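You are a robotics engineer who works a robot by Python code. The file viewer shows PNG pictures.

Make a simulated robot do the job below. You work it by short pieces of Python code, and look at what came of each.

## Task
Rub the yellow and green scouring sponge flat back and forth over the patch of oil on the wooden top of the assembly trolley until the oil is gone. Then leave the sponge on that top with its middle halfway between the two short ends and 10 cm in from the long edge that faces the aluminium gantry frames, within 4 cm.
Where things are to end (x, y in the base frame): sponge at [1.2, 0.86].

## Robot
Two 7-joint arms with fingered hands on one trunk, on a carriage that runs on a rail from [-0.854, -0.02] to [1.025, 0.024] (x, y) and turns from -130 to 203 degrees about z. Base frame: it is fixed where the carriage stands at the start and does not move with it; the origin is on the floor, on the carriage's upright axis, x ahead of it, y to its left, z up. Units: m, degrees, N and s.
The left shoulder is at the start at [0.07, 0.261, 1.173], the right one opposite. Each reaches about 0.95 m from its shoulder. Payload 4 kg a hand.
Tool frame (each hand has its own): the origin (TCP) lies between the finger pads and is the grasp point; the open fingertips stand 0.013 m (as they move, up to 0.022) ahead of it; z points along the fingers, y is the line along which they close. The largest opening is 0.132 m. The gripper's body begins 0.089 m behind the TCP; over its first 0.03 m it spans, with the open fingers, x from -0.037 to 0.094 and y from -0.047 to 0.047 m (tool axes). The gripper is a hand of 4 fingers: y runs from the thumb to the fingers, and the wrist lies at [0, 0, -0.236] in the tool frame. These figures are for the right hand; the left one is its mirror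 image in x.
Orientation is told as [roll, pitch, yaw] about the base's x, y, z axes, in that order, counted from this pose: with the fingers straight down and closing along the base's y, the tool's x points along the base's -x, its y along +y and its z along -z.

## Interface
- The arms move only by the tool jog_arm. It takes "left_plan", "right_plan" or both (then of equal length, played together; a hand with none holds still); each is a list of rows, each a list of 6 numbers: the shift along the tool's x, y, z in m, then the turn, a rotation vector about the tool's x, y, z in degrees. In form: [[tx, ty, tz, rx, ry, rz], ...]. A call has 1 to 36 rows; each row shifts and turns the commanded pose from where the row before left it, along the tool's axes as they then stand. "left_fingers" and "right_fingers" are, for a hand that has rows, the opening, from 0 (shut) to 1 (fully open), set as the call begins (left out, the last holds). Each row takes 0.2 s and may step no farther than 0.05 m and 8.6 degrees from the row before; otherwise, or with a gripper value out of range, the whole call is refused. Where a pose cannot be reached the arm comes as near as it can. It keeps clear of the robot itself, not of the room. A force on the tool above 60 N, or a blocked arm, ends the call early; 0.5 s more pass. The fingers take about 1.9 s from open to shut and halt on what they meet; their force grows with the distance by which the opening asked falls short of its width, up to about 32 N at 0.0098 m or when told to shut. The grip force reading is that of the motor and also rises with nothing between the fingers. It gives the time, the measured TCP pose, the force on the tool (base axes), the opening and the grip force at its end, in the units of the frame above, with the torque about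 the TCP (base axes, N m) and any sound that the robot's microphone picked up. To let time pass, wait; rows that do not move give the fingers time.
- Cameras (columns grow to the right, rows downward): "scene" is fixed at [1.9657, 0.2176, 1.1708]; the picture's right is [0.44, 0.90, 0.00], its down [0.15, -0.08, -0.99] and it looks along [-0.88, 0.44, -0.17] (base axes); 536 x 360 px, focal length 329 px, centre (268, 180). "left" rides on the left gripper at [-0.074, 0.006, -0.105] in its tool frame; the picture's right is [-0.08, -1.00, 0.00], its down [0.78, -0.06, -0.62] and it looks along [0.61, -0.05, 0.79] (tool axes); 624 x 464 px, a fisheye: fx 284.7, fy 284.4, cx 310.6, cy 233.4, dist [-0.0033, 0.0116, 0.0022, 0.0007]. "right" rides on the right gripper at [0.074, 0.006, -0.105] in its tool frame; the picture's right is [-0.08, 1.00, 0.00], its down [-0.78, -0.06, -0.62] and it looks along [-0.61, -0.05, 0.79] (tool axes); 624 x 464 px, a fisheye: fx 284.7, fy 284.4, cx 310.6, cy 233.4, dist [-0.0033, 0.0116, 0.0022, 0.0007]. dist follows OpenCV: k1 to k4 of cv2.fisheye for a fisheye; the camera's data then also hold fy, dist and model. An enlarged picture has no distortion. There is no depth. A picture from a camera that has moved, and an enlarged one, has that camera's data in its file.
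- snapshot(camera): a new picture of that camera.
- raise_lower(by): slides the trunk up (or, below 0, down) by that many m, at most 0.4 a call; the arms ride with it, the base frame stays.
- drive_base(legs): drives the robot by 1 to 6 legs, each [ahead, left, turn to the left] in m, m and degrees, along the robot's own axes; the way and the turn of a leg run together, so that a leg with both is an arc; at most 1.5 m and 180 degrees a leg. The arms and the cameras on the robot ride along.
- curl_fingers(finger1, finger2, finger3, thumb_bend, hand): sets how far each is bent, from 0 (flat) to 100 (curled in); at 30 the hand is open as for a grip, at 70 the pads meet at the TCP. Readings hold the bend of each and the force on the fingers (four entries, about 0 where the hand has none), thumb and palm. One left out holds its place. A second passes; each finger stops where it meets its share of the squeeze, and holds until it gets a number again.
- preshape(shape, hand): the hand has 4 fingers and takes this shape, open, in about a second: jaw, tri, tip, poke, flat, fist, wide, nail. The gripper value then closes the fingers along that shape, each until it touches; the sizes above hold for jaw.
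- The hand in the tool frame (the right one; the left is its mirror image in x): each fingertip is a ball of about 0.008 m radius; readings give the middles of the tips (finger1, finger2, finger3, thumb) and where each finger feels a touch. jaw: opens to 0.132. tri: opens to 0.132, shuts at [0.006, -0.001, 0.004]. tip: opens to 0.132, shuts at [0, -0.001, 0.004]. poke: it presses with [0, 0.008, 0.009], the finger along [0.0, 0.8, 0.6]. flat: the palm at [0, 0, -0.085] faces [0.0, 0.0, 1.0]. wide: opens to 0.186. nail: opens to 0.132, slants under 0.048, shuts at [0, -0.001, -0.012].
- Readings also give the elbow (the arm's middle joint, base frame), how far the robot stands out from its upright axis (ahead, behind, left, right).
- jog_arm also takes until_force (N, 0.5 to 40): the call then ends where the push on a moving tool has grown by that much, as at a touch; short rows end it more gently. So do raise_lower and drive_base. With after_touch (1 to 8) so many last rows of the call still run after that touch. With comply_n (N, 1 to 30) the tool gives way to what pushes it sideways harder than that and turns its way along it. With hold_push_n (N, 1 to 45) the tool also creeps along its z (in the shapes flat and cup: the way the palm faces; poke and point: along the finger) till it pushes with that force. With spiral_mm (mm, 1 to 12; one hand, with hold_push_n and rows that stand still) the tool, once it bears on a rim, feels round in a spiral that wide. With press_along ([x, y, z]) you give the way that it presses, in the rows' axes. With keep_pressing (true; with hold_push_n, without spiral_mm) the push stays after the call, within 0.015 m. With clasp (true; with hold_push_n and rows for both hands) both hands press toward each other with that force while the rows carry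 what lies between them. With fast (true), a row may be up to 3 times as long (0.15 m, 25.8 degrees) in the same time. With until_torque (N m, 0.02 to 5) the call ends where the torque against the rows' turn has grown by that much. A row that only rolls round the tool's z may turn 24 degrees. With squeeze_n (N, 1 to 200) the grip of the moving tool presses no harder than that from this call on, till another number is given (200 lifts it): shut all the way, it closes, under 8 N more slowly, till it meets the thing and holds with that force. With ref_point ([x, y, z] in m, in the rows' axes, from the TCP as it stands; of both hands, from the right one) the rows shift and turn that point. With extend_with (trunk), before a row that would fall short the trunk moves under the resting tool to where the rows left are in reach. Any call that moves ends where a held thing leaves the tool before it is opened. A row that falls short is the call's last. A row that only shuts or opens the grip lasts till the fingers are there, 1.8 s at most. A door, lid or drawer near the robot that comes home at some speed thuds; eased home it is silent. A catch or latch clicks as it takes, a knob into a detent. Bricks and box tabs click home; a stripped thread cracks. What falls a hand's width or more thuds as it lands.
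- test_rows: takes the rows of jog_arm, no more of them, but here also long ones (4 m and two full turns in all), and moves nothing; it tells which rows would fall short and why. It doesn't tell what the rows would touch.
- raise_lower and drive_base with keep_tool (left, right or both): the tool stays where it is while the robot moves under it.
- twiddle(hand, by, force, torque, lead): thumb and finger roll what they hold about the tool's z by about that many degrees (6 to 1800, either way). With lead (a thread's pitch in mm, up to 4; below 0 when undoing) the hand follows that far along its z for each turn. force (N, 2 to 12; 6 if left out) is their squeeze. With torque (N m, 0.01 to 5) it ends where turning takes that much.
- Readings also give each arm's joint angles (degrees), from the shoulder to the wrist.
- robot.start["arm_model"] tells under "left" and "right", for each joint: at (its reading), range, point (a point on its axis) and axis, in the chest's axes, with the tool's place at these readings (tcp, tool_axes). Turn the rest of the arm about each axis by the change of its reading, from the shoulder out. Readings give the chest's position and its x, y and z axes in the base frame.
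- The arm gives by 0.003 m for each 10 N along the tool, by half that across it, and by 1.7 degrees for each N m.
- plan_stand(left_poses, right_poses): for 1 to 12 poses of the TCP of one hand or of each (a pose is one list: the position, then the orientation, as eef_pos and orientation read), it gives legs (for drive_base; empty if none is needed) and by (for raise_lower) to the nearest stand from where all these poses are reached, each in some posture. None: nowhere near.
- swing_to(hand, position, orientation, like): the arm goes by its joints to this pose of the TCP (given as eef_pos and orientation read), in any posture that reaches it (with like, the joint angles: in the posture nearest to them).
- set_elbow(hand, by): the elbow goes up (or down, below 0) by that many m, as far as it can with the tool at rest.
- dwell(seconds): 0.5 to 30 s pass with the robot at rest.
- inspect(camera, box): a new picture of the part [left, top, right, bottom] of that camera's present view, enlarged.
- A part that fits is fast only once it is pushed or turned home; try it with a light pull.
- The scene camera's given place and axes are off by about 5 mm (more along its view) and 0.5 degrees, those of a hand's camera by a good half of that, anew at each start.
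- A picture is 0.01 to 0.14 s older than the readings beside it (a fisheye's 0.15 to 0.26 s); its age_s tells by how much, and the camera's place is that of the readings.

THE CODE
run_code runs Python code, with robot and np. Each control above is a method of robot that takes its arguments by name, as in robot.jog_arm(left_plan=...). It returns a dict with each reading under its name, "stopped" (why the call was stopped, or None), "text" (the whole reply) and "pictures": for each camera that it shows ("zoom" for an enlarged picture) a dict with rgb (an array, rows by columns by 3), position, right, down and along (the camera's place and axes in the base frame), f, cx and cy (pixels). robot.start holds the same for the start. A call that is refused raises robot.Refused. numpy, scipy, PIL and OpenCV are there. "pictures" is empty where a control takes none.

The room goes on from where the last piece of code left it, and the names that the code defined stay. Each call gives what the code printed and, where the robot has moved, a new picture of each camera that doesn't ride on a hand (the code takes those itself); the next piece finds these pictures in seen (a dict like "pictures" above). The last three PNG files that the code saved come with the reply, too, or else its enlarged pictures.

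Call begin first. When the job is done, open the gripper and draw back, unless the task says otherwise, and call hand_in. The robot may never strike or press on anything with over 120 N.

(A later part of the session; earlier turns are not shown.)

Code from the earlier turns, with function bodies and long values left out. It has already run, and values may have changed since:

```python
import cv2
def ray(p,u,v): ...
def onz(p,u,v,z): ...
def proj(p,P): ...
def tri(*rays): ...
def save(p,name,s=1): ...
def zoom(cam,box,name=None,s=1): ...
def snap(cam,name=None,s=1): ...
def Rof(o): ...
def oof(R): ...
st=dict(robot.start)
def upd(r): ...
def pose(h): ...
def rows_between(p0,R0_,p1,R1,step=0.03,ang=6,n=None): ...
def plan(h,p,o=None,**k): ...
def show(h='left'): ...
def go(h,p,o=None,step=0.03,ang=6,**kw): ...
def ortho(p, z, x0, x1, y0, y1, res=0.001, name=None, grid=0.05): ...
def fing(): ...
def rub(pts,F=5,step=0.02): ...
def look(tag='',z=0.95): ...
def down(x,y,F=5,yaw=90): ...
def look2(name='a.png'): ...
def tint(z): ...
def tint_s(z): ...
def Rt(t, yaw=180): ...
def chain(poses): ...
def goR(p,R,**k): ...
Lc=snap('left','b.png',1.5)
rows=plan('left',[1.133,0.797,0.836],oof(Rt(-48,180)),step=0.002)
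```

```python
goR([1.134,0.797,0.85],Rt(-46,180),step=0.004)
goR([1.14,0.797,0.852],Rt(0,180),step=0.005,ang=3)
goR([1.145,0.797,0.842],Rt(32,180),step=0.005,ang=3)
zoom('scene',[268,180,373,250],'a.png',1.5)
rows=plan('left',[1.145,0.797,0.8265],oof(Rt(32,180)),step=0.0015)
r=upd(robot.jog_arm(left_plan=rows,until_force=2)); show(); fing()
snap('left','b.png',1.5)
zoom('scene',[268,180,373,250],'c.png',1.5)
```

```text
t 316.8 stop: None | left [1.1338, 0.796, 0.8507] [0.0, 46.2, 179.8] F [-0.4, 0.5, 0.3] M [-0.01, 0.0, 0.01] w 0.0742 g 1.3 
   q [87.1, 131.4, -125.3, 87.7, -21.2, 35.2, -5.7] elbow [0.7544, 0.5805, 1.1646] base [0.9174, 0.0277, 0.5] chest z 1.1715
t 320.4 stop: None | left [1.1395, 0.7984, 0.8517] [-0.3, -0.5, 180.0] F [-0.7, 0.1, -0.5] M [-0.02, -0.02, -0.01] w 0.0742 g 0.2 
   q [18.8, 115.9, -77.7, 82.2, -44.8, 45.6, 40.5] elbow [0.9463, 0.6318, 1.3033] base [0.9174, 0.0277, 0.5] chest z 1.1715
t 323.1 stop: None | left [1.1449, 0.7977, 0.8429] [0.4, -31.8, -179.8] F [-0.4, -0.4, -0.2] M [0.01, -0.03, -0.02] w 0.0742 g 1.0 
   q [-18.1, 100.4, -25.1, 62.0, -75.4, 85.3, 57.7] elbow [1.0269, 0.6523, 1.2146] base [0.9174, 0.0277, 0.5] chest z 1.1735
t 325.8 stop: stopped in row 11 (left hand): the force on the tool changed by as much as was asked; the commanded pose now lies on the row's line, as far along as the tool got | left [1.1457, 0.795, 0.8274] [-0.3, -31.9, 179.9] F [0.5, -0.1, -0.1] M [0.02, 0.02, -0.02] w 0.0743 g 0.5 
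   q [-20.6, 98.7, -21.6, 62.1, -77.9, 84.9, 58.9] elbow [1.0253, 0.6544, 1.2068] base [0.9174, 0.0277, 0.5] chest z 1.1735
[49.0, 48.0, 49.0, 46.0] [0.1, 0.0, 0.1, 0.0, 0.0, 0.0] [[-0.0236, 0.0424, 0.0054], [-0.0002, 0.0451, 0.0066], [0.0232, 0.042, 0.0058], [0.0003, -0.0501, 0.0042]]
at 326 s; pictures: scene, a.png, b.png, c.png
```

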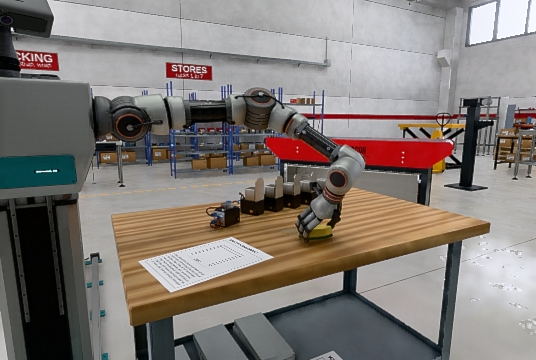

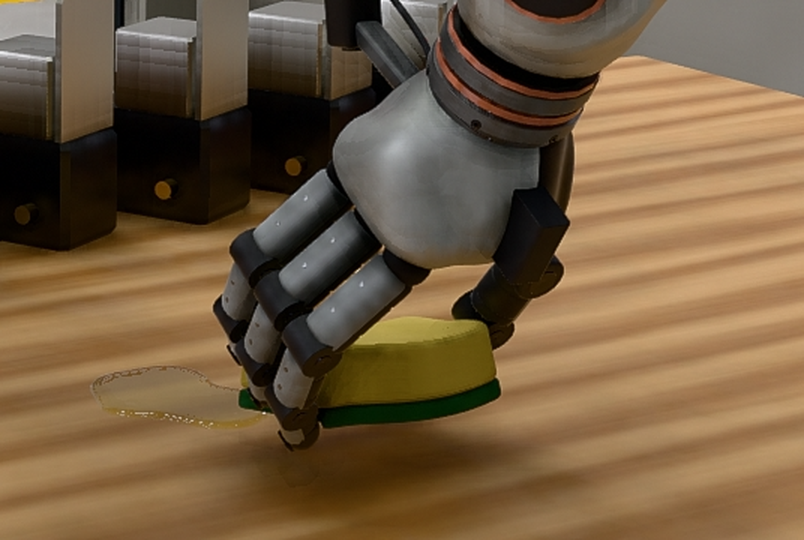

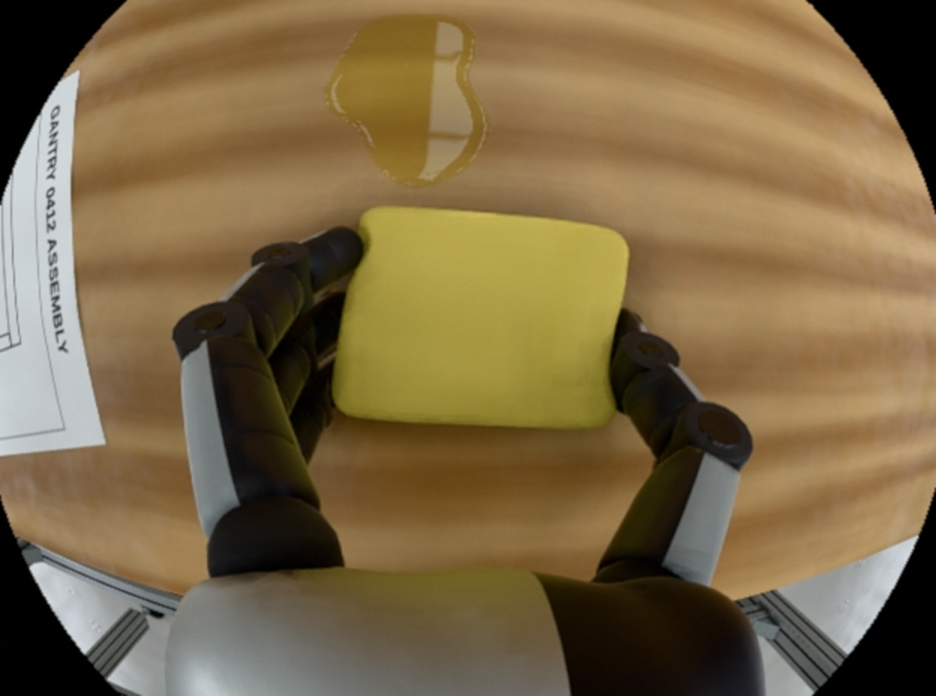

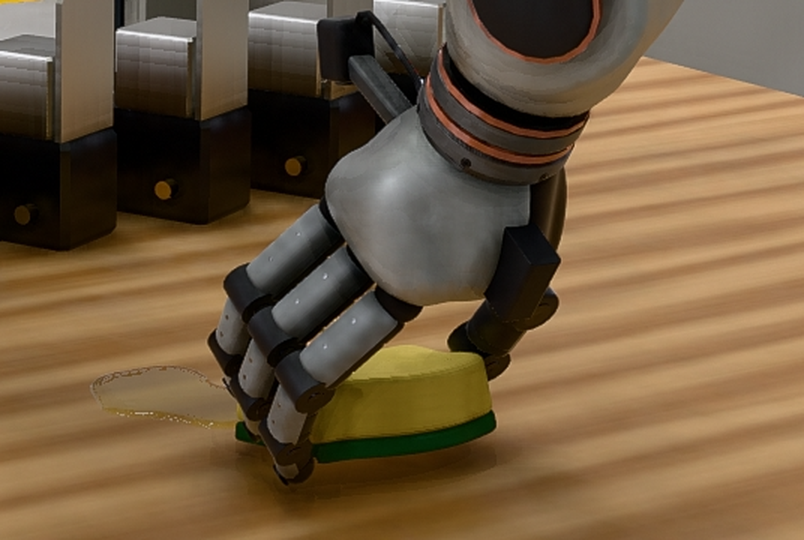

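```python
goR([1.1457,0.796,0.829],Rt(32,180),step=0.002)
for f in (0.76,0.92):
    r=upd(robot.jog_arm(left_plan=[[0]*6]*5,left_fingers=f)); show()
goR([1.146,0.797,0.87],Rt(25,180),step=0.008,ang=3)
goR([1.14,0.797,0.92],Rt(0,180),step=0.01,ang=4)
go('left',[1.14,0.797,0.92],[0,0,90],ang=6,left_fingers=0.66)
Le=snap('left','a.png',1.5)
ortho(Le,0.83,1.04,1.24,0.69,0.89,0.0003,'b.png',0.02)
```

```text
t 326.4 stop: None | left [1.1456, 0.7972, 0.8301] [0.3, -32.1, 179.7] F [0.0, 0.2, -1.0] M [-0.01, 0.04, 0.0] w 0.0743 g 0.0 
   q [-21.2, 98.4, -20.4, 61.2, -78.2, 85.8, 58.1] elbow [1.0267, 0.6535, 1.2031] base [0.9174, 0.0277, 0.5] chest z 1.1735
t 328.2 stop: None | left [1.1456, 0.7971, 0.8304] [0.3, -32.1, 179.7] F [1.0, -0.7, -0.2] M [0.0, 0.03, 0.05] w 0.101 g 0.0 
   q [-21.2, 98.4, -20.4, 61.3, -78.2, 85.8, 58.1] elbow [1.0267, 0.6535, 1.2031] base [0.9174, 0.0277, 0.5] chest z 1.1735
t 330.0 stop: None | left [1.1456, 0.7971, 0.8303] [0.3, -32.1, 179.7] F [-0.1, -0.1, 0.1] M [0.01, 0.02, -0.01] w 0.121 g 0.1 
   q [-21.2, 98.4, -20.4, 61.3, -78.2, 85.8, 58.1] elbow [1.0267, 0.6535, 1.2031] base [0.9174, 0.0277, 0.5] chest z 1.1735
t 331.5 stop: None | left [1.1471, 0.7967, 0.8687] [-0.2, -24.8, -179.7] F [-0.6, -0.1, 0.2] M [-0.03, 0.0, -0.01] w 0.121 g 0.1 
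   q [-4.7, 108.4, -44.5, 69.4, -65.1, 75.3, 55.9] elbow [1.0129, 0.6425, 1.2668] base [0.9174, 0.0277, 0.5] chest z 1.1735
t 333.2 stop: None | left [1.1376, 0.7972, 0.9221] [0.3, -0.2, -180.0] F [0.4, 0.1, -0.1] M [0.03, -0.02, 0.01] w 0.121 g 0.1 
   q [25.0, 121.6, -75.2, 83.0, -47.8, 55.2, 41.9] elbow [0.9203, 0.6137, 1.331] base [0.9174, 0.0277, 0.5] chest z 1.1735
t 336.9 stop: None | left [1.1415, 0.7981, 0.9183] [0.0, -0.1, 89.7] F [-0.3, 0.5, 0.0] M [-0.02, 0.01, 0.0] w 0.0855 g 0.1 
   q [41.0, 118.4, -78.0, 81.6, -61.1, 62.7, -42.1] elbow [0.8922, 0.6247, 1.2888] base [0.9174, 0.0277, 0.5] chest z 1.174
at 337 s; pictures: scene, a.png, b.png
```

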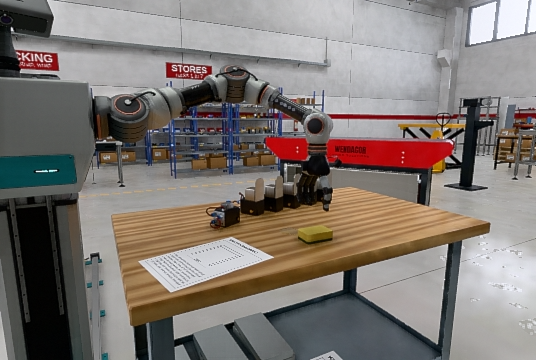

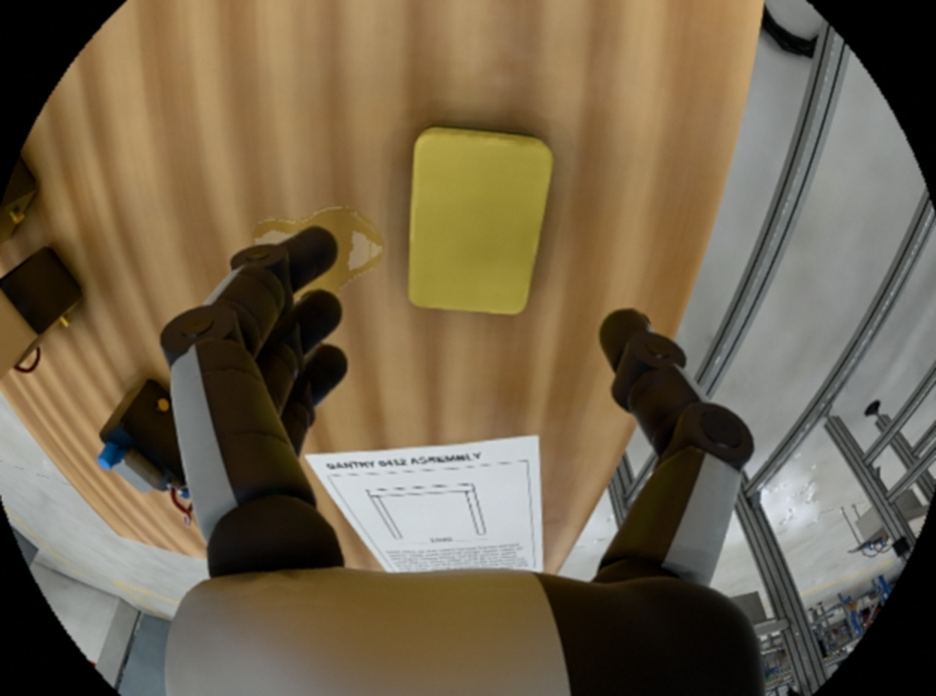

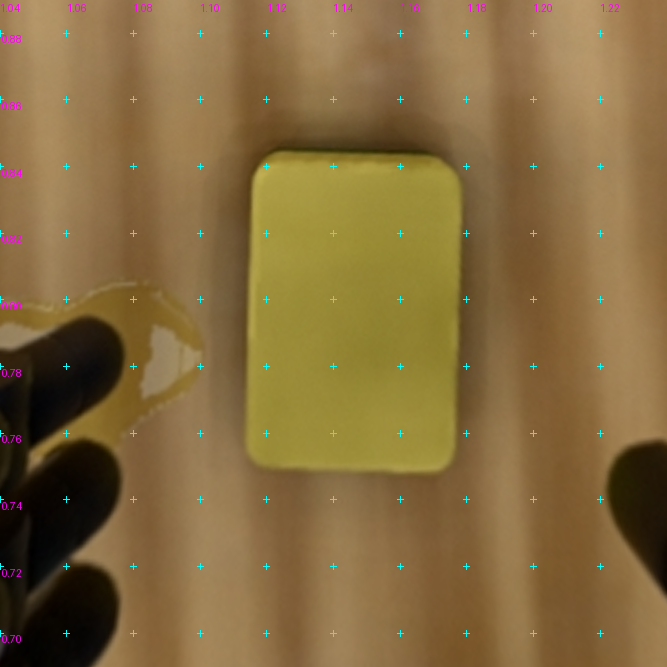

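```python
go('left',[1.145,0.796,0.85],[0,0,89],step=0.012)
go('left',[1.145,0.796,0.8245],[0,0,89],step=0.004)
for f in (0.48,0.30):
    r=upd(robot.jog_arm(left_plan=[[0]*6]*5,left_fingers=f)); show()
r=upd(robot.dwell(seconds=1)); fing()
go('left',[1.145,0.796,0.842],[0,0,90],step=0.005)
down(1.025,0.76,F=6)
for x in (1.025,1.045,1.065):
    r=rub([(x,0.815),(x,0.705)]*3,F=6,step=0.022)
    if r['stopped'] or st['left_eef_pos'][2]<0.8152: break
za5,zb5=look2()
```

```text
t 338.5 stop: None | left [1.1434, 0.7964, 0.8487] [-0.2, 0.0, 89.2] F [0.0, -0.2, -0.5] M [-0.01, 0.0, 0.01] w 0.0855 g 0.2 
   q [41.1, 112.9, -85.0, 80.0, -60.7, 54.8, -42.5] elbow [0.909, 0.6393, 1.2606] base [0.9174, 0.0277, 0.5] chest z 1.174
t 340.2 stop: None | left [1.1459, 0.7938, 0.824] [-0.2, 0.0, 89.2] F [-0.1, 0.2, -0.2] M [0.01, -0.01, -0.01] w 0.0855 g 0.0 
   q [40.8, 110.6, -87.3, 79.3, -60.4, 51.9, -42.4] elbow [0.9161, 0.6403, 1.2514] base [0.9174, 0.0277, 0.5] chest z 1.174
t 342.4 stop: None | left [1.1458, 0.7939, 0.8243] [-0.2, 0.0, 89.2] F [0.8, -0.8, 0.3] M [0.03, 0.02, 0.0] w 0.0643 g 0.3 
   q [40.8, 110.7, -87.3, 79.3, -60.4, 51.8, -42.4] elbow [0.9161, 0.6403, 1.2514] base [0.9174, 0.0277, 0.5] chest z 1.174
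t 343.9 stop: None | left [1.146, 0.7934, 0.8255] [-0.2, -0.1, 89.2] F [-0.5, 0.6, -0.1] M [0.0, 0.03, 0.01] w 0.0353 g 3.1 
   q [40.8, 110.7, -87.3, 79.3, -60.4, 51.9, -42.4] elbow [0.9168, 0.6427, 1.2542] base [0.9174, 0.0277, 0.5] chest z 1.174
[58.0, 58.0, 58.0, 58.0] [0.1, 0.0, 0.1, 0.0, 0.0, 0.0] [[-0.023, 0.0272, 0.0065], [0.0001, 0.0287, 0.0058], [0.0225, 0.0274, 0.0054], [0.0007, -0.0321, 0.0048]]
t 346.2 stop: None | left [1.1443, 0.7967, 0.8409] [0.3, 0.0, 89.7] F [-0.5, 0.5, -0.4] M [0.01, -0.02, -0.04] w 0.0391 g 0.8 
   q [40.4, 111.8, -85.4, 79.0, -60.4, 54.3, -42.3] elbow [0.9147, 0.6385, 1.2609] base [0.9174, 0.0277, 0.5] chest z 1.174
t 348.1 stop: None | left [1.0258, 0.7596, 0.8415] [0.2, 0.0, 89.7] F [-0.3, 0.1, -0.2] M [-0.01, 0.03, -0.03] w 0.0391 g 0.2 
   q [46.9, 125.7, -102.3, 93.3, -59.2, 44.2, -49.2] elbow [0.8363, 0.6003, 1.3025] base [0.9174, 0.0277, 0.5] chest z 1.176
t 349.1 stop: None | left [1.0262, 0.7617, 0.8253] [0.3, 0.0, 90.1] F [0.1, -0.1, 1.0] M [0.0, 0.0, 0.02] w 0.0391 g 0.5 
   q [47.3, 124.1, -104.0, 92.3, -58.9, 42.8, -49.0] elbow [0.8452, 0.607, 1.2942] base [0.9174, 0.0277, 0.5] chest z 1.1761
t 350.6 stop: None | left [1.0253, 0.7607, 0.8228] [0.3, 0.0, 90.1] F [0.0, 0.5, 2.6] M [-0.02, 0.0, 0.0] w 0.0397 g 1.0 
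   q [47.4, 123.7, -104.5, 92.2, -58.9, 42.2, -48.9] elbow [0.8441, 0.6102, 1.2923] base [0.9174, 0.0277, 0.5] chest z 1.1761
t 356.7 stop: None | left [1.0255, 0.7058, 0.8177] [-0.3, -0.2, 90.3] F [0.0, 2.5, 6.2] M [0.01, -0.01, 0.04] w 0.0397 g 0.4 
   q [38.7, 126.0, -102.6, 103.7, -60.5, 32.5, -42.3] elbow [0.8597, 0.6042, 1.3227] base [0.9174, 0.0277, 0.5] chest z 1.176
t 363.4 stop: None | left [1.045, 0.7059, 0.8174] [-0.2, -0.2, 90.3] F [-0.6, 2.5, 6.0] M [0.03, -0.03, -0.01] w 0.04 g 0.6 
   q [33.3, 124.1, -98.4, 103.5, -57.8, 31.2, -41.7] elbow [0.8784, 0.6093, 1.3263] base [0.9174, 0.0277, 0.5] chest z 1.176
t 370.0 stop: None | left [1.0662, 0.7034, 0.818] [-0.3, -0.3, 90.3] F [-0.3, 2.4, 5.2] M [-0.03, -0.04, 0.01] w 0.0401 g 0.3 
   q [28.4, 122.7, -93.9, 103.3, -56.2, 30.3, -40.3] elbow [0.8989, 0.612, 1.3294] base [0.9174, 0.0277, 0.5] chest z 1.1757
t 371.1 stop: None | left [1.0635, 0.7015, 0.8477] [-0.2, 0.4, 90.2] F [0.1, 0.9, -0.8] M [0.0, -0.01, 0.02] w 0.04 g 0.4 
   q [29.0, 126.5, -92.0, 104.7, -54.6, 34.4, -41.9] elbow [0.8873, 0.6039, 1.3473] base [0.9174, 0.0277, 0.5] chest z 1.1757
t 372.9 stop: None | left [1.052, 0.7071, 0.9795] [0.5, 0.2, 89.8] F [-0.2, -0.6, -0.1] M [0.0, -0.03, -0.02] w 0.04 g 0.2 
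   q [31.1, 142.0, -83.7, 107.0, -48.7, 50.3, -48.4] elbow [0.8476, 0.5346, 1.4132] base [0.9174, 0.0277, 0.5] chest z 1.1755
at 373 s; pictures: scene, c.png, a.png, b.png
```

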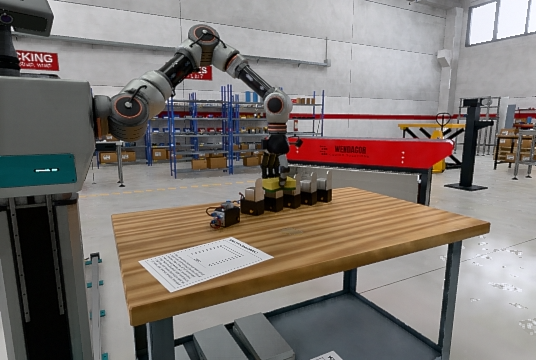

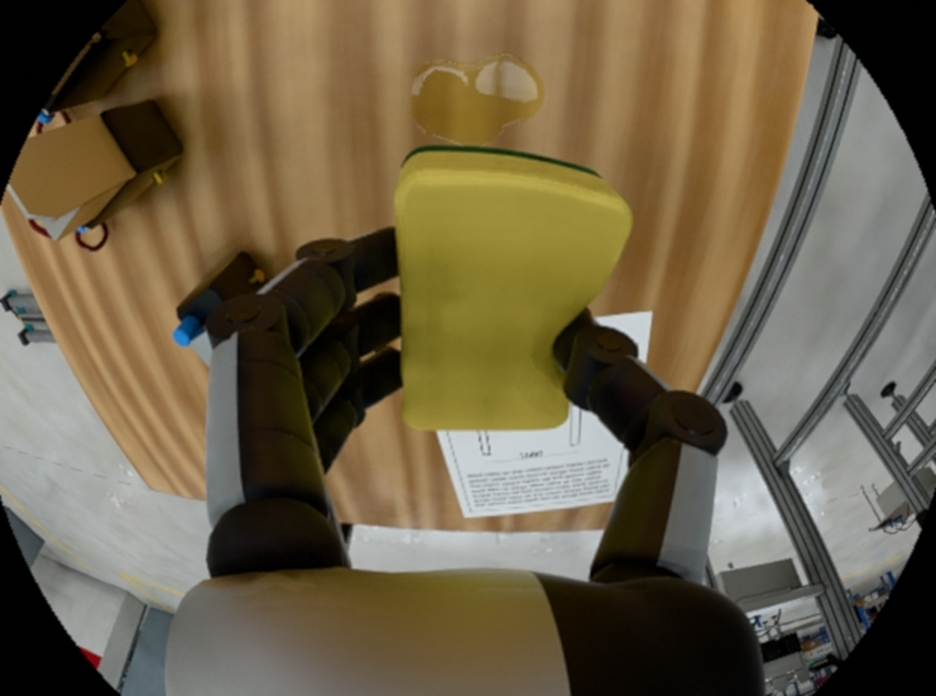

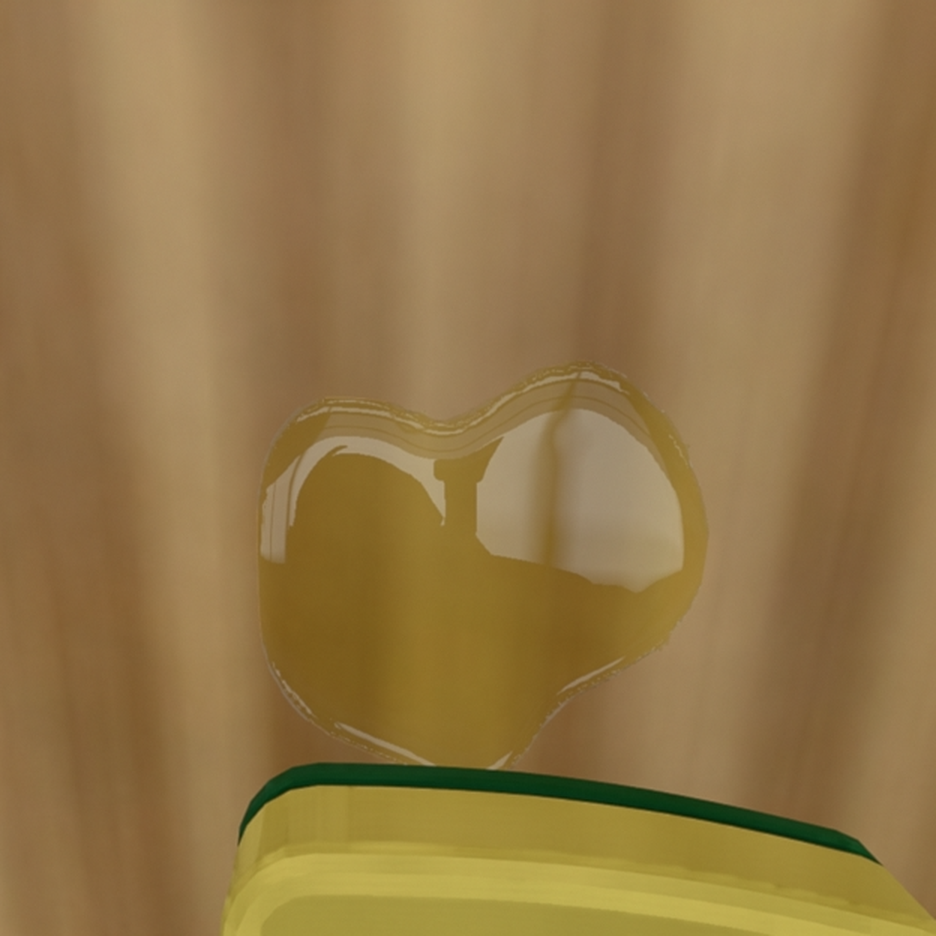

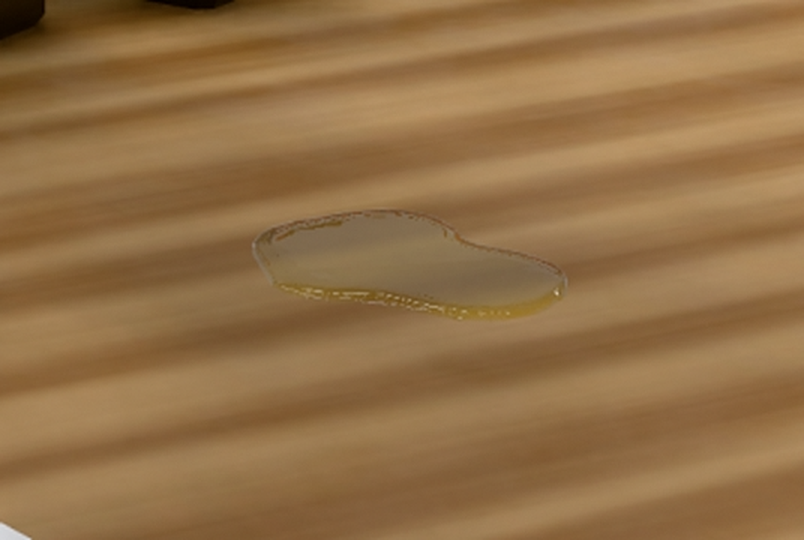

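```python
go('left',[1.047,0.757,0.845],[0,0,90],step=0.02)
go('left',[1.047,0.757,0.8245],[0,0,90],step=0.005)
r=upd(robot.jog_arm(left_plan=[[0]*6]*6,left_fingers=0.62))
go('left',[1.047,0.757,0.87],[0,0,90],step=0.01)
def find(L,z=0.83,col='y',box=(0.95,1.29,0.64,0.95)):
    res=0.0005; o=ortho(L,z,*box,res)
    h=cv2.cvtColor(o,cv2.COLOR_RGB2HSV)
    m=((h[...,0]>=24)&(h[...,0]<=33)&(h[...,1]>110)&(h[...,2]>90)) if col=='y' else ((h[...,0]>50)&(h[...,0]<90)&(h[...,1]>100)&(h[...,2]>25))
    m=cv2.morphologyEx(m.astype(np.uint8),cv2.MORPH_OPEN,np.ones((7,7),np.uint8))
    c=max(cv2.findContours(m,cv2.RETR_EXTERNAL,cv2.CHAIN_APPROX_NONE)[0],key=cv2.contourArea)
    (u,v),(w,hh),a=cv2.minAreaRect(c)
    if w<hh: w,hh,a=hh,w,a+90
    out=(box[0]+u*res,box[3]-v*res,w*res,hh*res,(-a)%180); print('sponge',np.round(out,4)); return out
La=snap('left','a.png',1.5); s=find(La)
assert abs(s[0]-1.05)<0.015 and abs(s[1]-0.76)<0.015
r=upd(robot.jog_arm(left_plan=[[0]*6]*6,left_fingers=0.12))
go('left',[s[0]+0.002,s[1],0.848],[0,0,90],step=0.008)
r=upd(robot.jog_arm(left_plan=[[0]*6]*20,hold_push_n=16)); show()
r=rub([(1.054,0.80),(1.054,0.72)]*2,F=16,step=0.02)
snap('left','b.png',1.5)
zoom('scene',[236,190,326,250],'c.png',1.5)
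```

```text
t 375.0 stop: None | left [1.0474, 0.7589, 0.8442] [-0.4, -0.1, 90.1] F [0.0, -0.3, 0.5] M [-0.01, 0.01, 0.0] w 0.04 g 0.2 
   q [35.2, 124.2, -97.2, 94.6, -50.4, 38.7, -51.4] elbow [0.8743, 0.61, 1.3274] base [0.9174, 0.0277, 0.5] chest z 1.1756
t 376.2 stop: None | left [1.0476, 0.7553, 0.8254] [0.3, 0.0, 90.0] F [0.4, 0.6, 0.6] M [0.01, 0.03, -0.01] w 0.04 g 0.5 
   q [34.9, 122.2, -98.5, 94.1, -50.9, 37.0, -51.0] elbow [0.8825, 0.6157, 1.3162] base [0.9174, 0.0277, 0.5] chest z 1.1755
t 379.5 stop: None | left [1.048, 0.7581, 0.8685] [0.3, 0.0, 90.0] F [-1.2, -0.1, 0.6] M [0.04, -0.03, 0.04] w 0.0811 g 0.1 
   q [33.9, 126.9, -94.3, 95.5, -50.1, 41.7, -51.6] elbow [0.8716, 0.5992, 1.3383] base [0.9174, 0.0277, 0.5] chest z 1.1761
sponge [1.0497e+00 7.5850e-01 9.3000e-02 6.2500e-02 9.0000e+01]
t 383.5 stop: None | left [1.0505, 0.7583, 0.8487] [-0.4, -0.2, 89.7] F [-0.5, -0.1, -0.2] M [0.03, 0.0, 0.01] w 0.0163 g 0.1 
   q [34.7, 124.7, -96.2, 94.9, -50.2, 39.2, -51.6] elbow [0.8759, 0.6113, 1.3271] base [0.9174, 0.0277, 0.5] chest z 1.1761
t 387.8 stop: None | left [1.0516, 0.7574, 0.8337] [-0.4, -0.4, 89.9] F [0.5, -0.4, 16.1] M [0.0, 0.09, 0.0] w 0.0148 g 0.0 
   q [34.9, 122.7, -97.7, 94.0, -50.4, 37.4, -51.4] elbow [0.8785, 0.6123, 1.3165] base [0.9174, 0.0277, 0.5] chest z 1.1768
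t 391.3 stop: None | left [1.0527, 0.7243, 0.8333] [-0.5, -0.9, 89.9] F [-0.1, 6.8, 17.0] M [0.15, 0.08, -0.02] w 0.015 g 0.1 
   q [30.5, 124.7, -95.7, 101.3, -53.0, 32.3, -46.0] elbow [0.8859, 0.6058, 1.334] base [0.9174, 0.0277, 0.5] chest z 1.1775
at 391 s; pictures: scene, a.png, b.png, c.png
```

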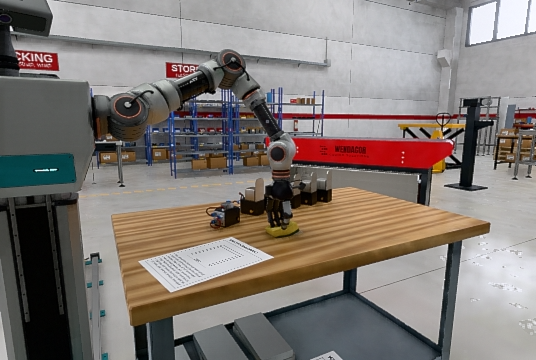

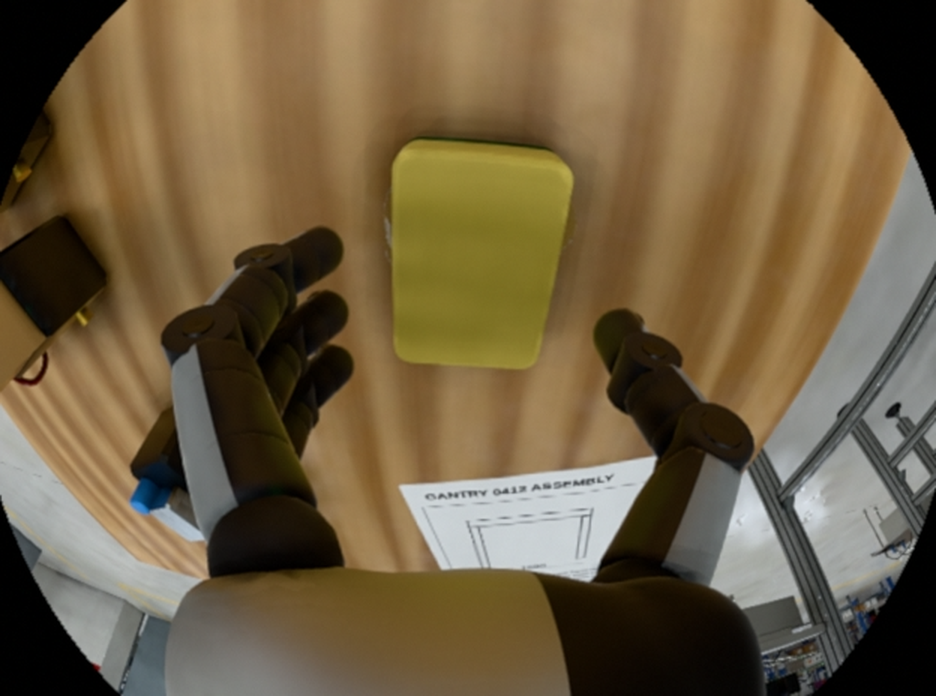

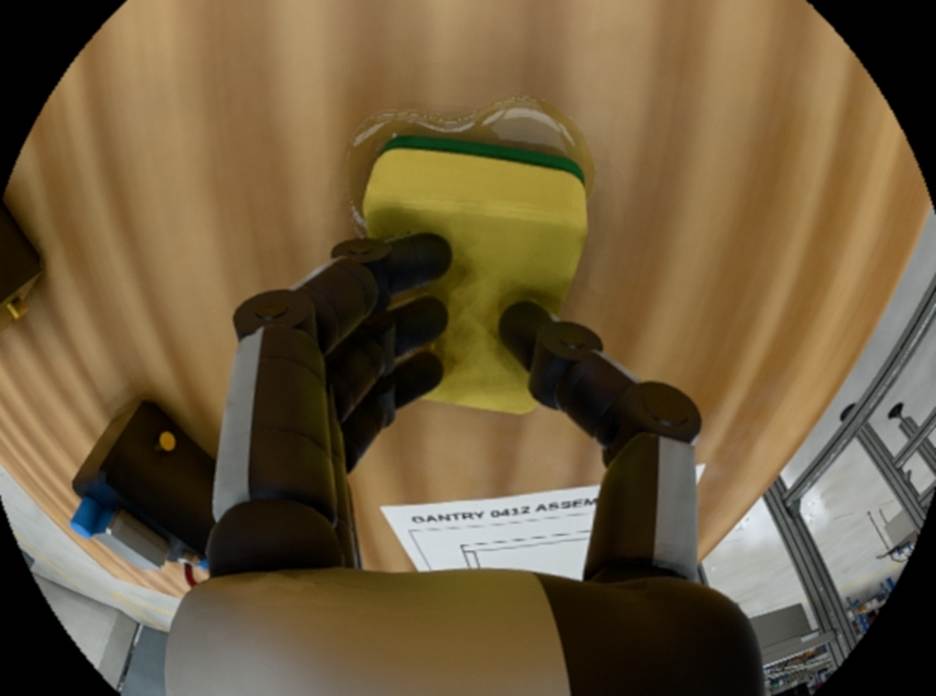

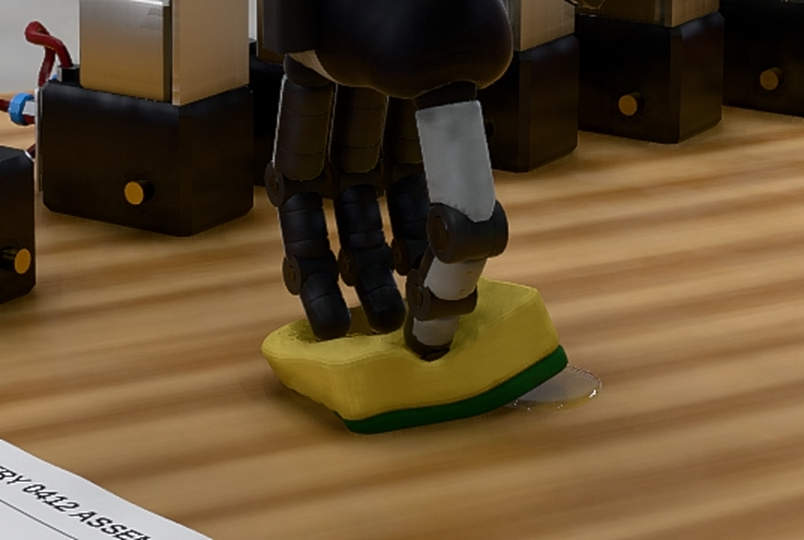

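```python
for x in (1.036,1.054,1.072):
    r=rub([(x,0.81),(x,0.715)]*3,F=13,step=0.032)
    if r['stopped'] or st['left_eef_pos'][2]<0.825: break
r=rub([(1.072,0.76),(1.14,0.795)],F=8,step=0.01)
p,_=pose('left')
go('left',[p[0],p[1],0.86],[0,0,90],step=0.005)
go('left',[p[0],p[1],0.93],[0,0,90],step=0.015,left_fingers=0.95)
Lb=snap('left','a.png',1.5); s=find(Lb,box=(1.1,1.29,0.64,0.95))
zb6=zoom('scene',[261,212,321,252],'b.png',1.5)
```

```text
t 395.4 stop: None | left [1.0363, 0.7128, 0.8351] [-0.4, -0.7, 89.8] F [-0.4, 5.8, 12.3] M [0.11, 0.09, -0.03] w 0.0153 g 0.1 
   q [30.0, 126.7, -97.9, 104.0, -51.9, 30.0, -48.0] elbow [0.881, 0.6012, 1.3424] base [0.9174, 0.0277, 0.5] chest z 1.1774
t 399.7 stop: None | left [1.0537, 0.7179, 0.8345] [-0.5, -0.8, 89.9] F [-0.6, 5.2, 13.9] M [0.06, 0.11, -0.06] w 0.0161 g 0.0 
   q [27.4, 125.3, -94.6, 103.1, -51.3, 30.4, -46.5] elbow [0.8941, 0.606, 1.3452] base [0.9174, 0.0277, 0.5] chest z 1.1774
t 403.9 stop: None | left [1.0728, 0.7129, 0.836] [-0.5, -0.9, 89.9] F [-0.2, 5.4, 12.2] M [0.12, 0.06, -0.04] w 0.0161 g 0.1 
   q [24.4, 124.3, -90.7, 103.1, -51.5, 30.6, -44.0] elbow [0.9094, 0.6129, 1.3423] base [0.9174, 0.0277, 0.5] chest z 1.1774
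t 407.0 stop: None | left [1.1387, 0.792, 0.8393] [-0.4, -0.2, 89.9] F [-3.5, -1.3, 8.5] M [0.0, 0.09, 0.01] w 0.0174 g 0.0 
   q [23.4, 114.2, -80.7, 82.3, -47.8, 45.0, -48.0] elbow [0.9403, 0.6354, 1.2912] base [0.9174, 0.0277, 0.5] chest z 1.1774
t 408.5 stop: None | left [1.1393, 0.7938, 0.855] [0.0, 0.3, 89.9] F [0.2, -0.1, -0.3] M [-0.03, -0.02, -0.01] w 0.0151 g 0.1 
   q [23.5, 115.9, -79.5, 82.6, -47.4, 47.2, -48.3] elbow [0.936, 0.6327, 1.3018] base [0.9174, 0.0277, 0.5] chest z 1.1771
t 410.2 stop: None | left [1.1393, 0.7912, 0.9323] [0.2, -0.2, 90.2] F [0.1, 0.5, -0.1] M [0.0, -0.02, 0.0] w 0.1223 g 0.1 
   q [23.1, 123.6, -74.3, 85.3, -46.6, 54.1, -47.6] elbow [0.9201, 0.6091, 1.3456] base [0.9174, 0.0277, 0.5] chest z 1.1771
sponge [1.14130e+00 7.91900e-01 9.55000e-02 6.31000e-02 8.89292e+01]
at 410 s; pictures: scene, a.png, b.png
```

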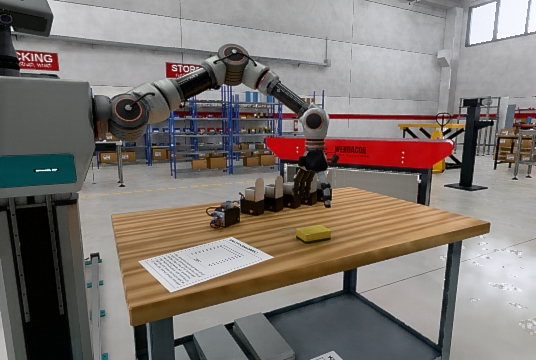

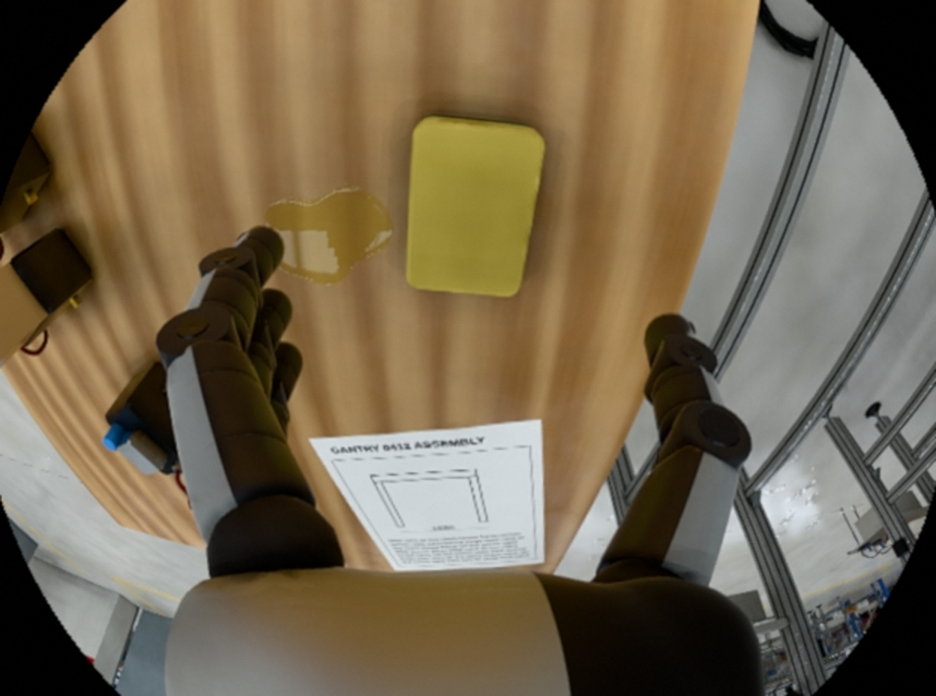

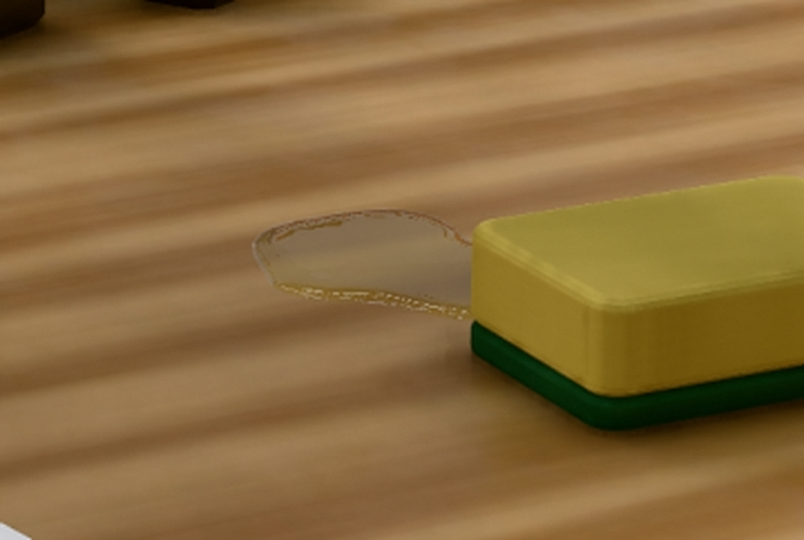

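```python
Y=179; X0,Y0=1.141,0.792
goR([X0-0.015,Y0,0.90],Rt(0,Y),step=0.02,ang=6)
goR([X0-0.018,Y0,0.87],Rt(-25,Y),step=0.015,ang=4)
goR([X0-0.004,Y0,0.835],Rt(-25,Y),step=0.008)
rows=plan('left',[X0-0.001,Y0,0.825],oof(Rt(-25,Y)),step=0.002)
r=upd(robot.jog_arm(left_plan=rows,until_force=3)); show()
for f in (0.76,0.64):
    r=upd(robot.jog_arm(left_plan=[[0]*6]*5,left_fingers=f)); show()
r=upd(robot.dwell(seconds=1)); show(); fing()
zoom('scene',[268,190,358,250],'a.png',1.5)
goR([X0-0.001,Y0,0.84],Rt(-25,Y),step=0.003)
snap('left','b.png',1.5)
zoom('scene',[268,190,358,250],'c.png',1.5)
```

```text
t 413.7 stop: None | left [1.1255, 0.7911, 0.8982] [-0.2, -0.1, 179.1] F [-1.0, -0.4, 0.0] M [0.0, 0.0, 0.01] w 0.1247 g 0.2 
   q [5.0, 125.7, -77.3, 89.7, -24.3, 39.7, 25.4] elbow [0.9757, 0.604, 1.3693] base [0.9174, 0.0277, 0.5] chest z 1.1771
t 415.6 stop: None | left [1.1237, 0.7922, 0.8701] [-0.2, 25.3, 178.8] F [-0.1, -0.5, 0.7] M [-0.01, 0.01, -0.04] w 0.1247 g 0.0 
   q [45.2, 124.6, -105.7, 93.6, -13.7, 30.0, 1.8] elbow [0.8476, 0.6056, 1.2985] base [0.9174, 0.0277, 0.5] chest z 1.1771
t 417.0 stop: None | left [1.1376, 0.7916, 0.834] [-0.5, 24.8, 178.6] F [0.0, 0.0, -0.2] M [0.0, 0.01, 0.02] w 0.1247 g 0.0 
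   q [46.8, 119.9, -108.4, 92.0, -13.0, 26.5, 1.2] elbow [0.8598, 0.6179, 1.2784] base [0.9174, 0.0277, 0.5] chest z 1.1771
t 418.4 stop: None | left [1.1394, 0.794, 0.8256] [-0.3, 24.8, 179.2] F [0.1, 0.1, 0.1] M [0.02, -0.03, 0.0] w 0.1247 g 0.0 
   q [47.6, 118.8, -109.6, 91.3, -12.4, 25.8, 0.9] elbow [0.8639, 0.6229, 1.2711] base [0.9174, 0.0277, 0.5] chest z 1.1771
t 420.6 stop: None | left [1.1393, 0.794, 0.8256] [-0.3, 24.8, 179.2] F [-0.3, 0.0, -0.5] M [0.03, 0.0, 0.01] w 0.0986 g 0.0 
   q [47.6, 118.8, -109.6, 91.3, -12.4, 25.7, 0.9] elbow [0.8639, 0.6229, 1.2711] base [0.9174, 0.0277, 0.5] chest z 1.1771
t 422.3 stop: None | left [1.1396, 0.7927, 0.826] [-0.4, 24.8, 179.2] F [1.2, -1.4, 1.6] M [-0.01, 0.03, 0.04] w 0.0719 g 2.8 
   q [47.6, 118.9, -109.5, 91.4, -12.5, 25.8, 0.9] elbow [0.8639, 0.6229, 1.2711] base [0.9174, 0.0277, 0.5] chest z 1.1771
t 423.3 stop: None | left [1.1397, 0.7928, 0.8258] [-0.4, 24.8, 179.2] F [-0.5, -0.7, 1.3] M [-0.01, -0.04, 0.0] w 0.074 g 0.6 
   q [47.6, 118.8, -109.5, 91.3, -12.5, 25.7, 0.9] elbow [0.8639, 0.6229, 1.2711] base [0.9174, 0.0277, 0.5] chest z 1.1771
[48.0, 48.0, 49.0, 46.0] [0.0, 0.0, 0.0, 0.0, 0.0, 0.0] [[-0.0223, 0.044, 0.0059], [-0.0002, 0.0435, 0.0044], [0.0237, 0.0423, 0.0049], [-0.0001, -0.0495, 0.0036]]
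t 424.6 stop: None | left [1.139, 0.7925, 0.8399] [-0.4, 25.3, 179.3] F [0.0, -0.3, -0.8] M [-0.02, 0.02, 0.0] w 0.0741 g 0.2 
   q [46.5, 120.4, -107.8, 92.2, -12.7, 26.8, 1.6] elbow [0.8616, 0.6181, 1.2812] base [0.9174, 0.0277, 0.5] chest z 1.1771
at 425 s; pictures: scene, a.png, b.png, c.png
```

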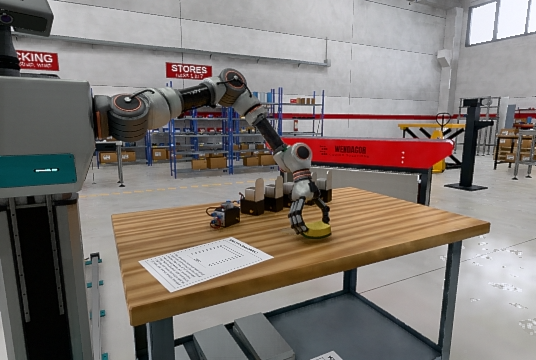

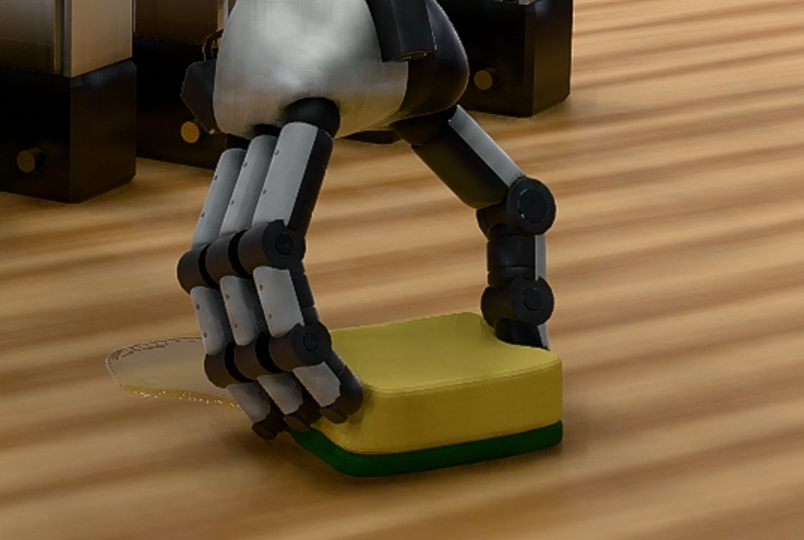

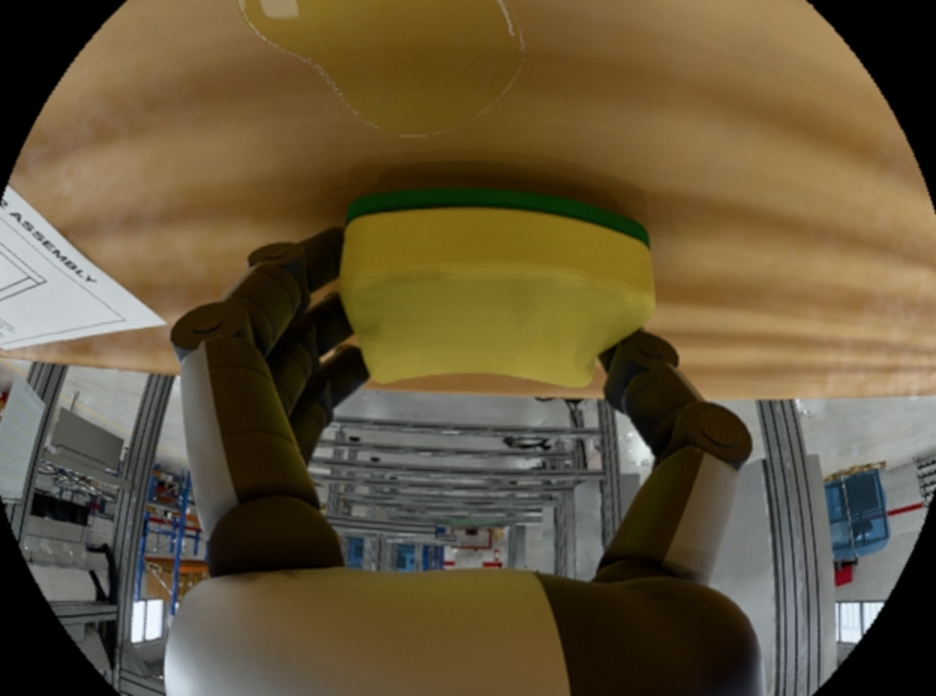

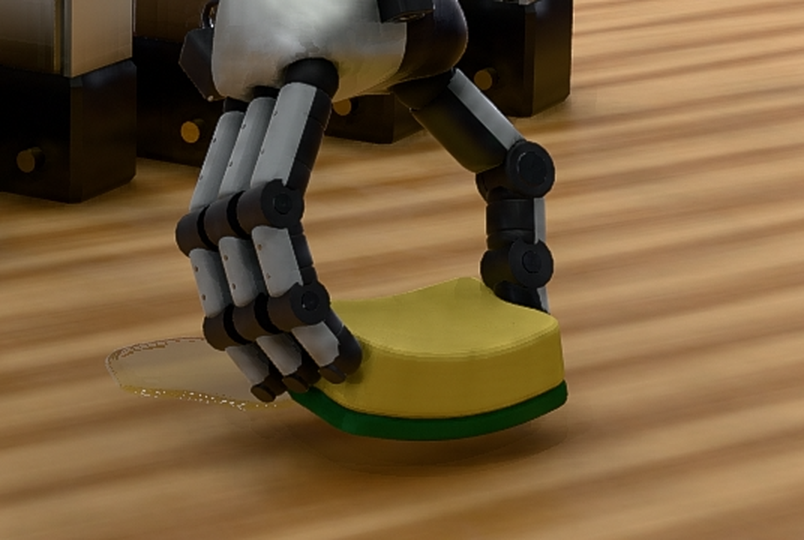

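```python
goR([1.138,0.792,0.852],Rt(0,179),step=0.005,ang=3)
goR([1.14,0.792,0.852],Rt(35,179),step=0.005,ang=3)
goR([1.143,0.792,0.848],Rt(60,179),step=0.005,ang=3)
rows=plan('left',[1.143,0.792,0.833],oof(Rt(60,179)),step=0.0015)
r=upd(robot.jog_arm(left_plan=rows,until_force=2)); show(); fing()
snap('left','b.png',1.5)
zoom('scene',[268,180,373,250],'c.png',1.5)
```

```text
t 426.8 stop: None | left [1.1372, 0.7905, 0.8507] [0.0, -0.1, 179.0] F [-0.7, -0.3, -0.4] M [0.01, 0.01, 0.0] w 0.0741 g 0.6 
   q [2.7, 119.6, -74.7, 86.8, -27.0, 37.1, 28.5] elbow [0.9836, 0.6226, 1.334] base [0.9174, 0.0277, 0.5] chest z 1.1765
t 429.7 stop: None | left [1.1421, 0.7909, 0.8534] [0.7, -34.9, 178.5] F [-0.2, 0.3, 0.2] M [0.01, 0.0, 0.01] w 0.0741 g 0.8 
   q [-45.6, 123.0, -39.6, 68.2, -34.9, 64.9, 44.3] elbow [1.1345, 0.6074, 1.2909] base [0.9174, 0.0277, 0.5] chest z 1.1765
t 433.3 stop: None | left [1.1406, 0.7952, 0.8484] [1.5, -59.9, 178.3] F [-0.9, 0.2, -0.1] M [-0.01, -0.05, 0.01] w 0.0741 g 0.4 
   q [68.0, 75.0, -98.8, 41.6, -105.7, 115.1, 51.3] elbow [1.1029, 0.6326, 1.1246] base [0.9175, 0.0277, 0.5] chest z 1.177
t 435.8 stop: None | left [1.1451, 0.7902, 0.8331] [1.5, -59.8, 178.2] F [0.1, 0.0, -0.1] M [-0.03, 0.0, 0.04] w 0.0741 g 0.8 
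   q [65.7, 73.2, -98.6, 39.7, -104.3, 113.6, 51.6] elbow [1.1059, 0.6337, 1.1161] base [0.9174, 0.0277, 0.5] chest z 1.177
[48.0, 48.0, 49.0, 46.0] [0.1, 0.0, 0.0, 0.1, 0.1, 0.1] [[-0.0223, 0.044, 0.0059], [-0.0002, 0.0435, 0.0044], [0.0237, 0.0423, 0.0049], [-0.0001, -0.0495, 0.0036]]
at 436 s; pictures: scene, b.png, c.png
```

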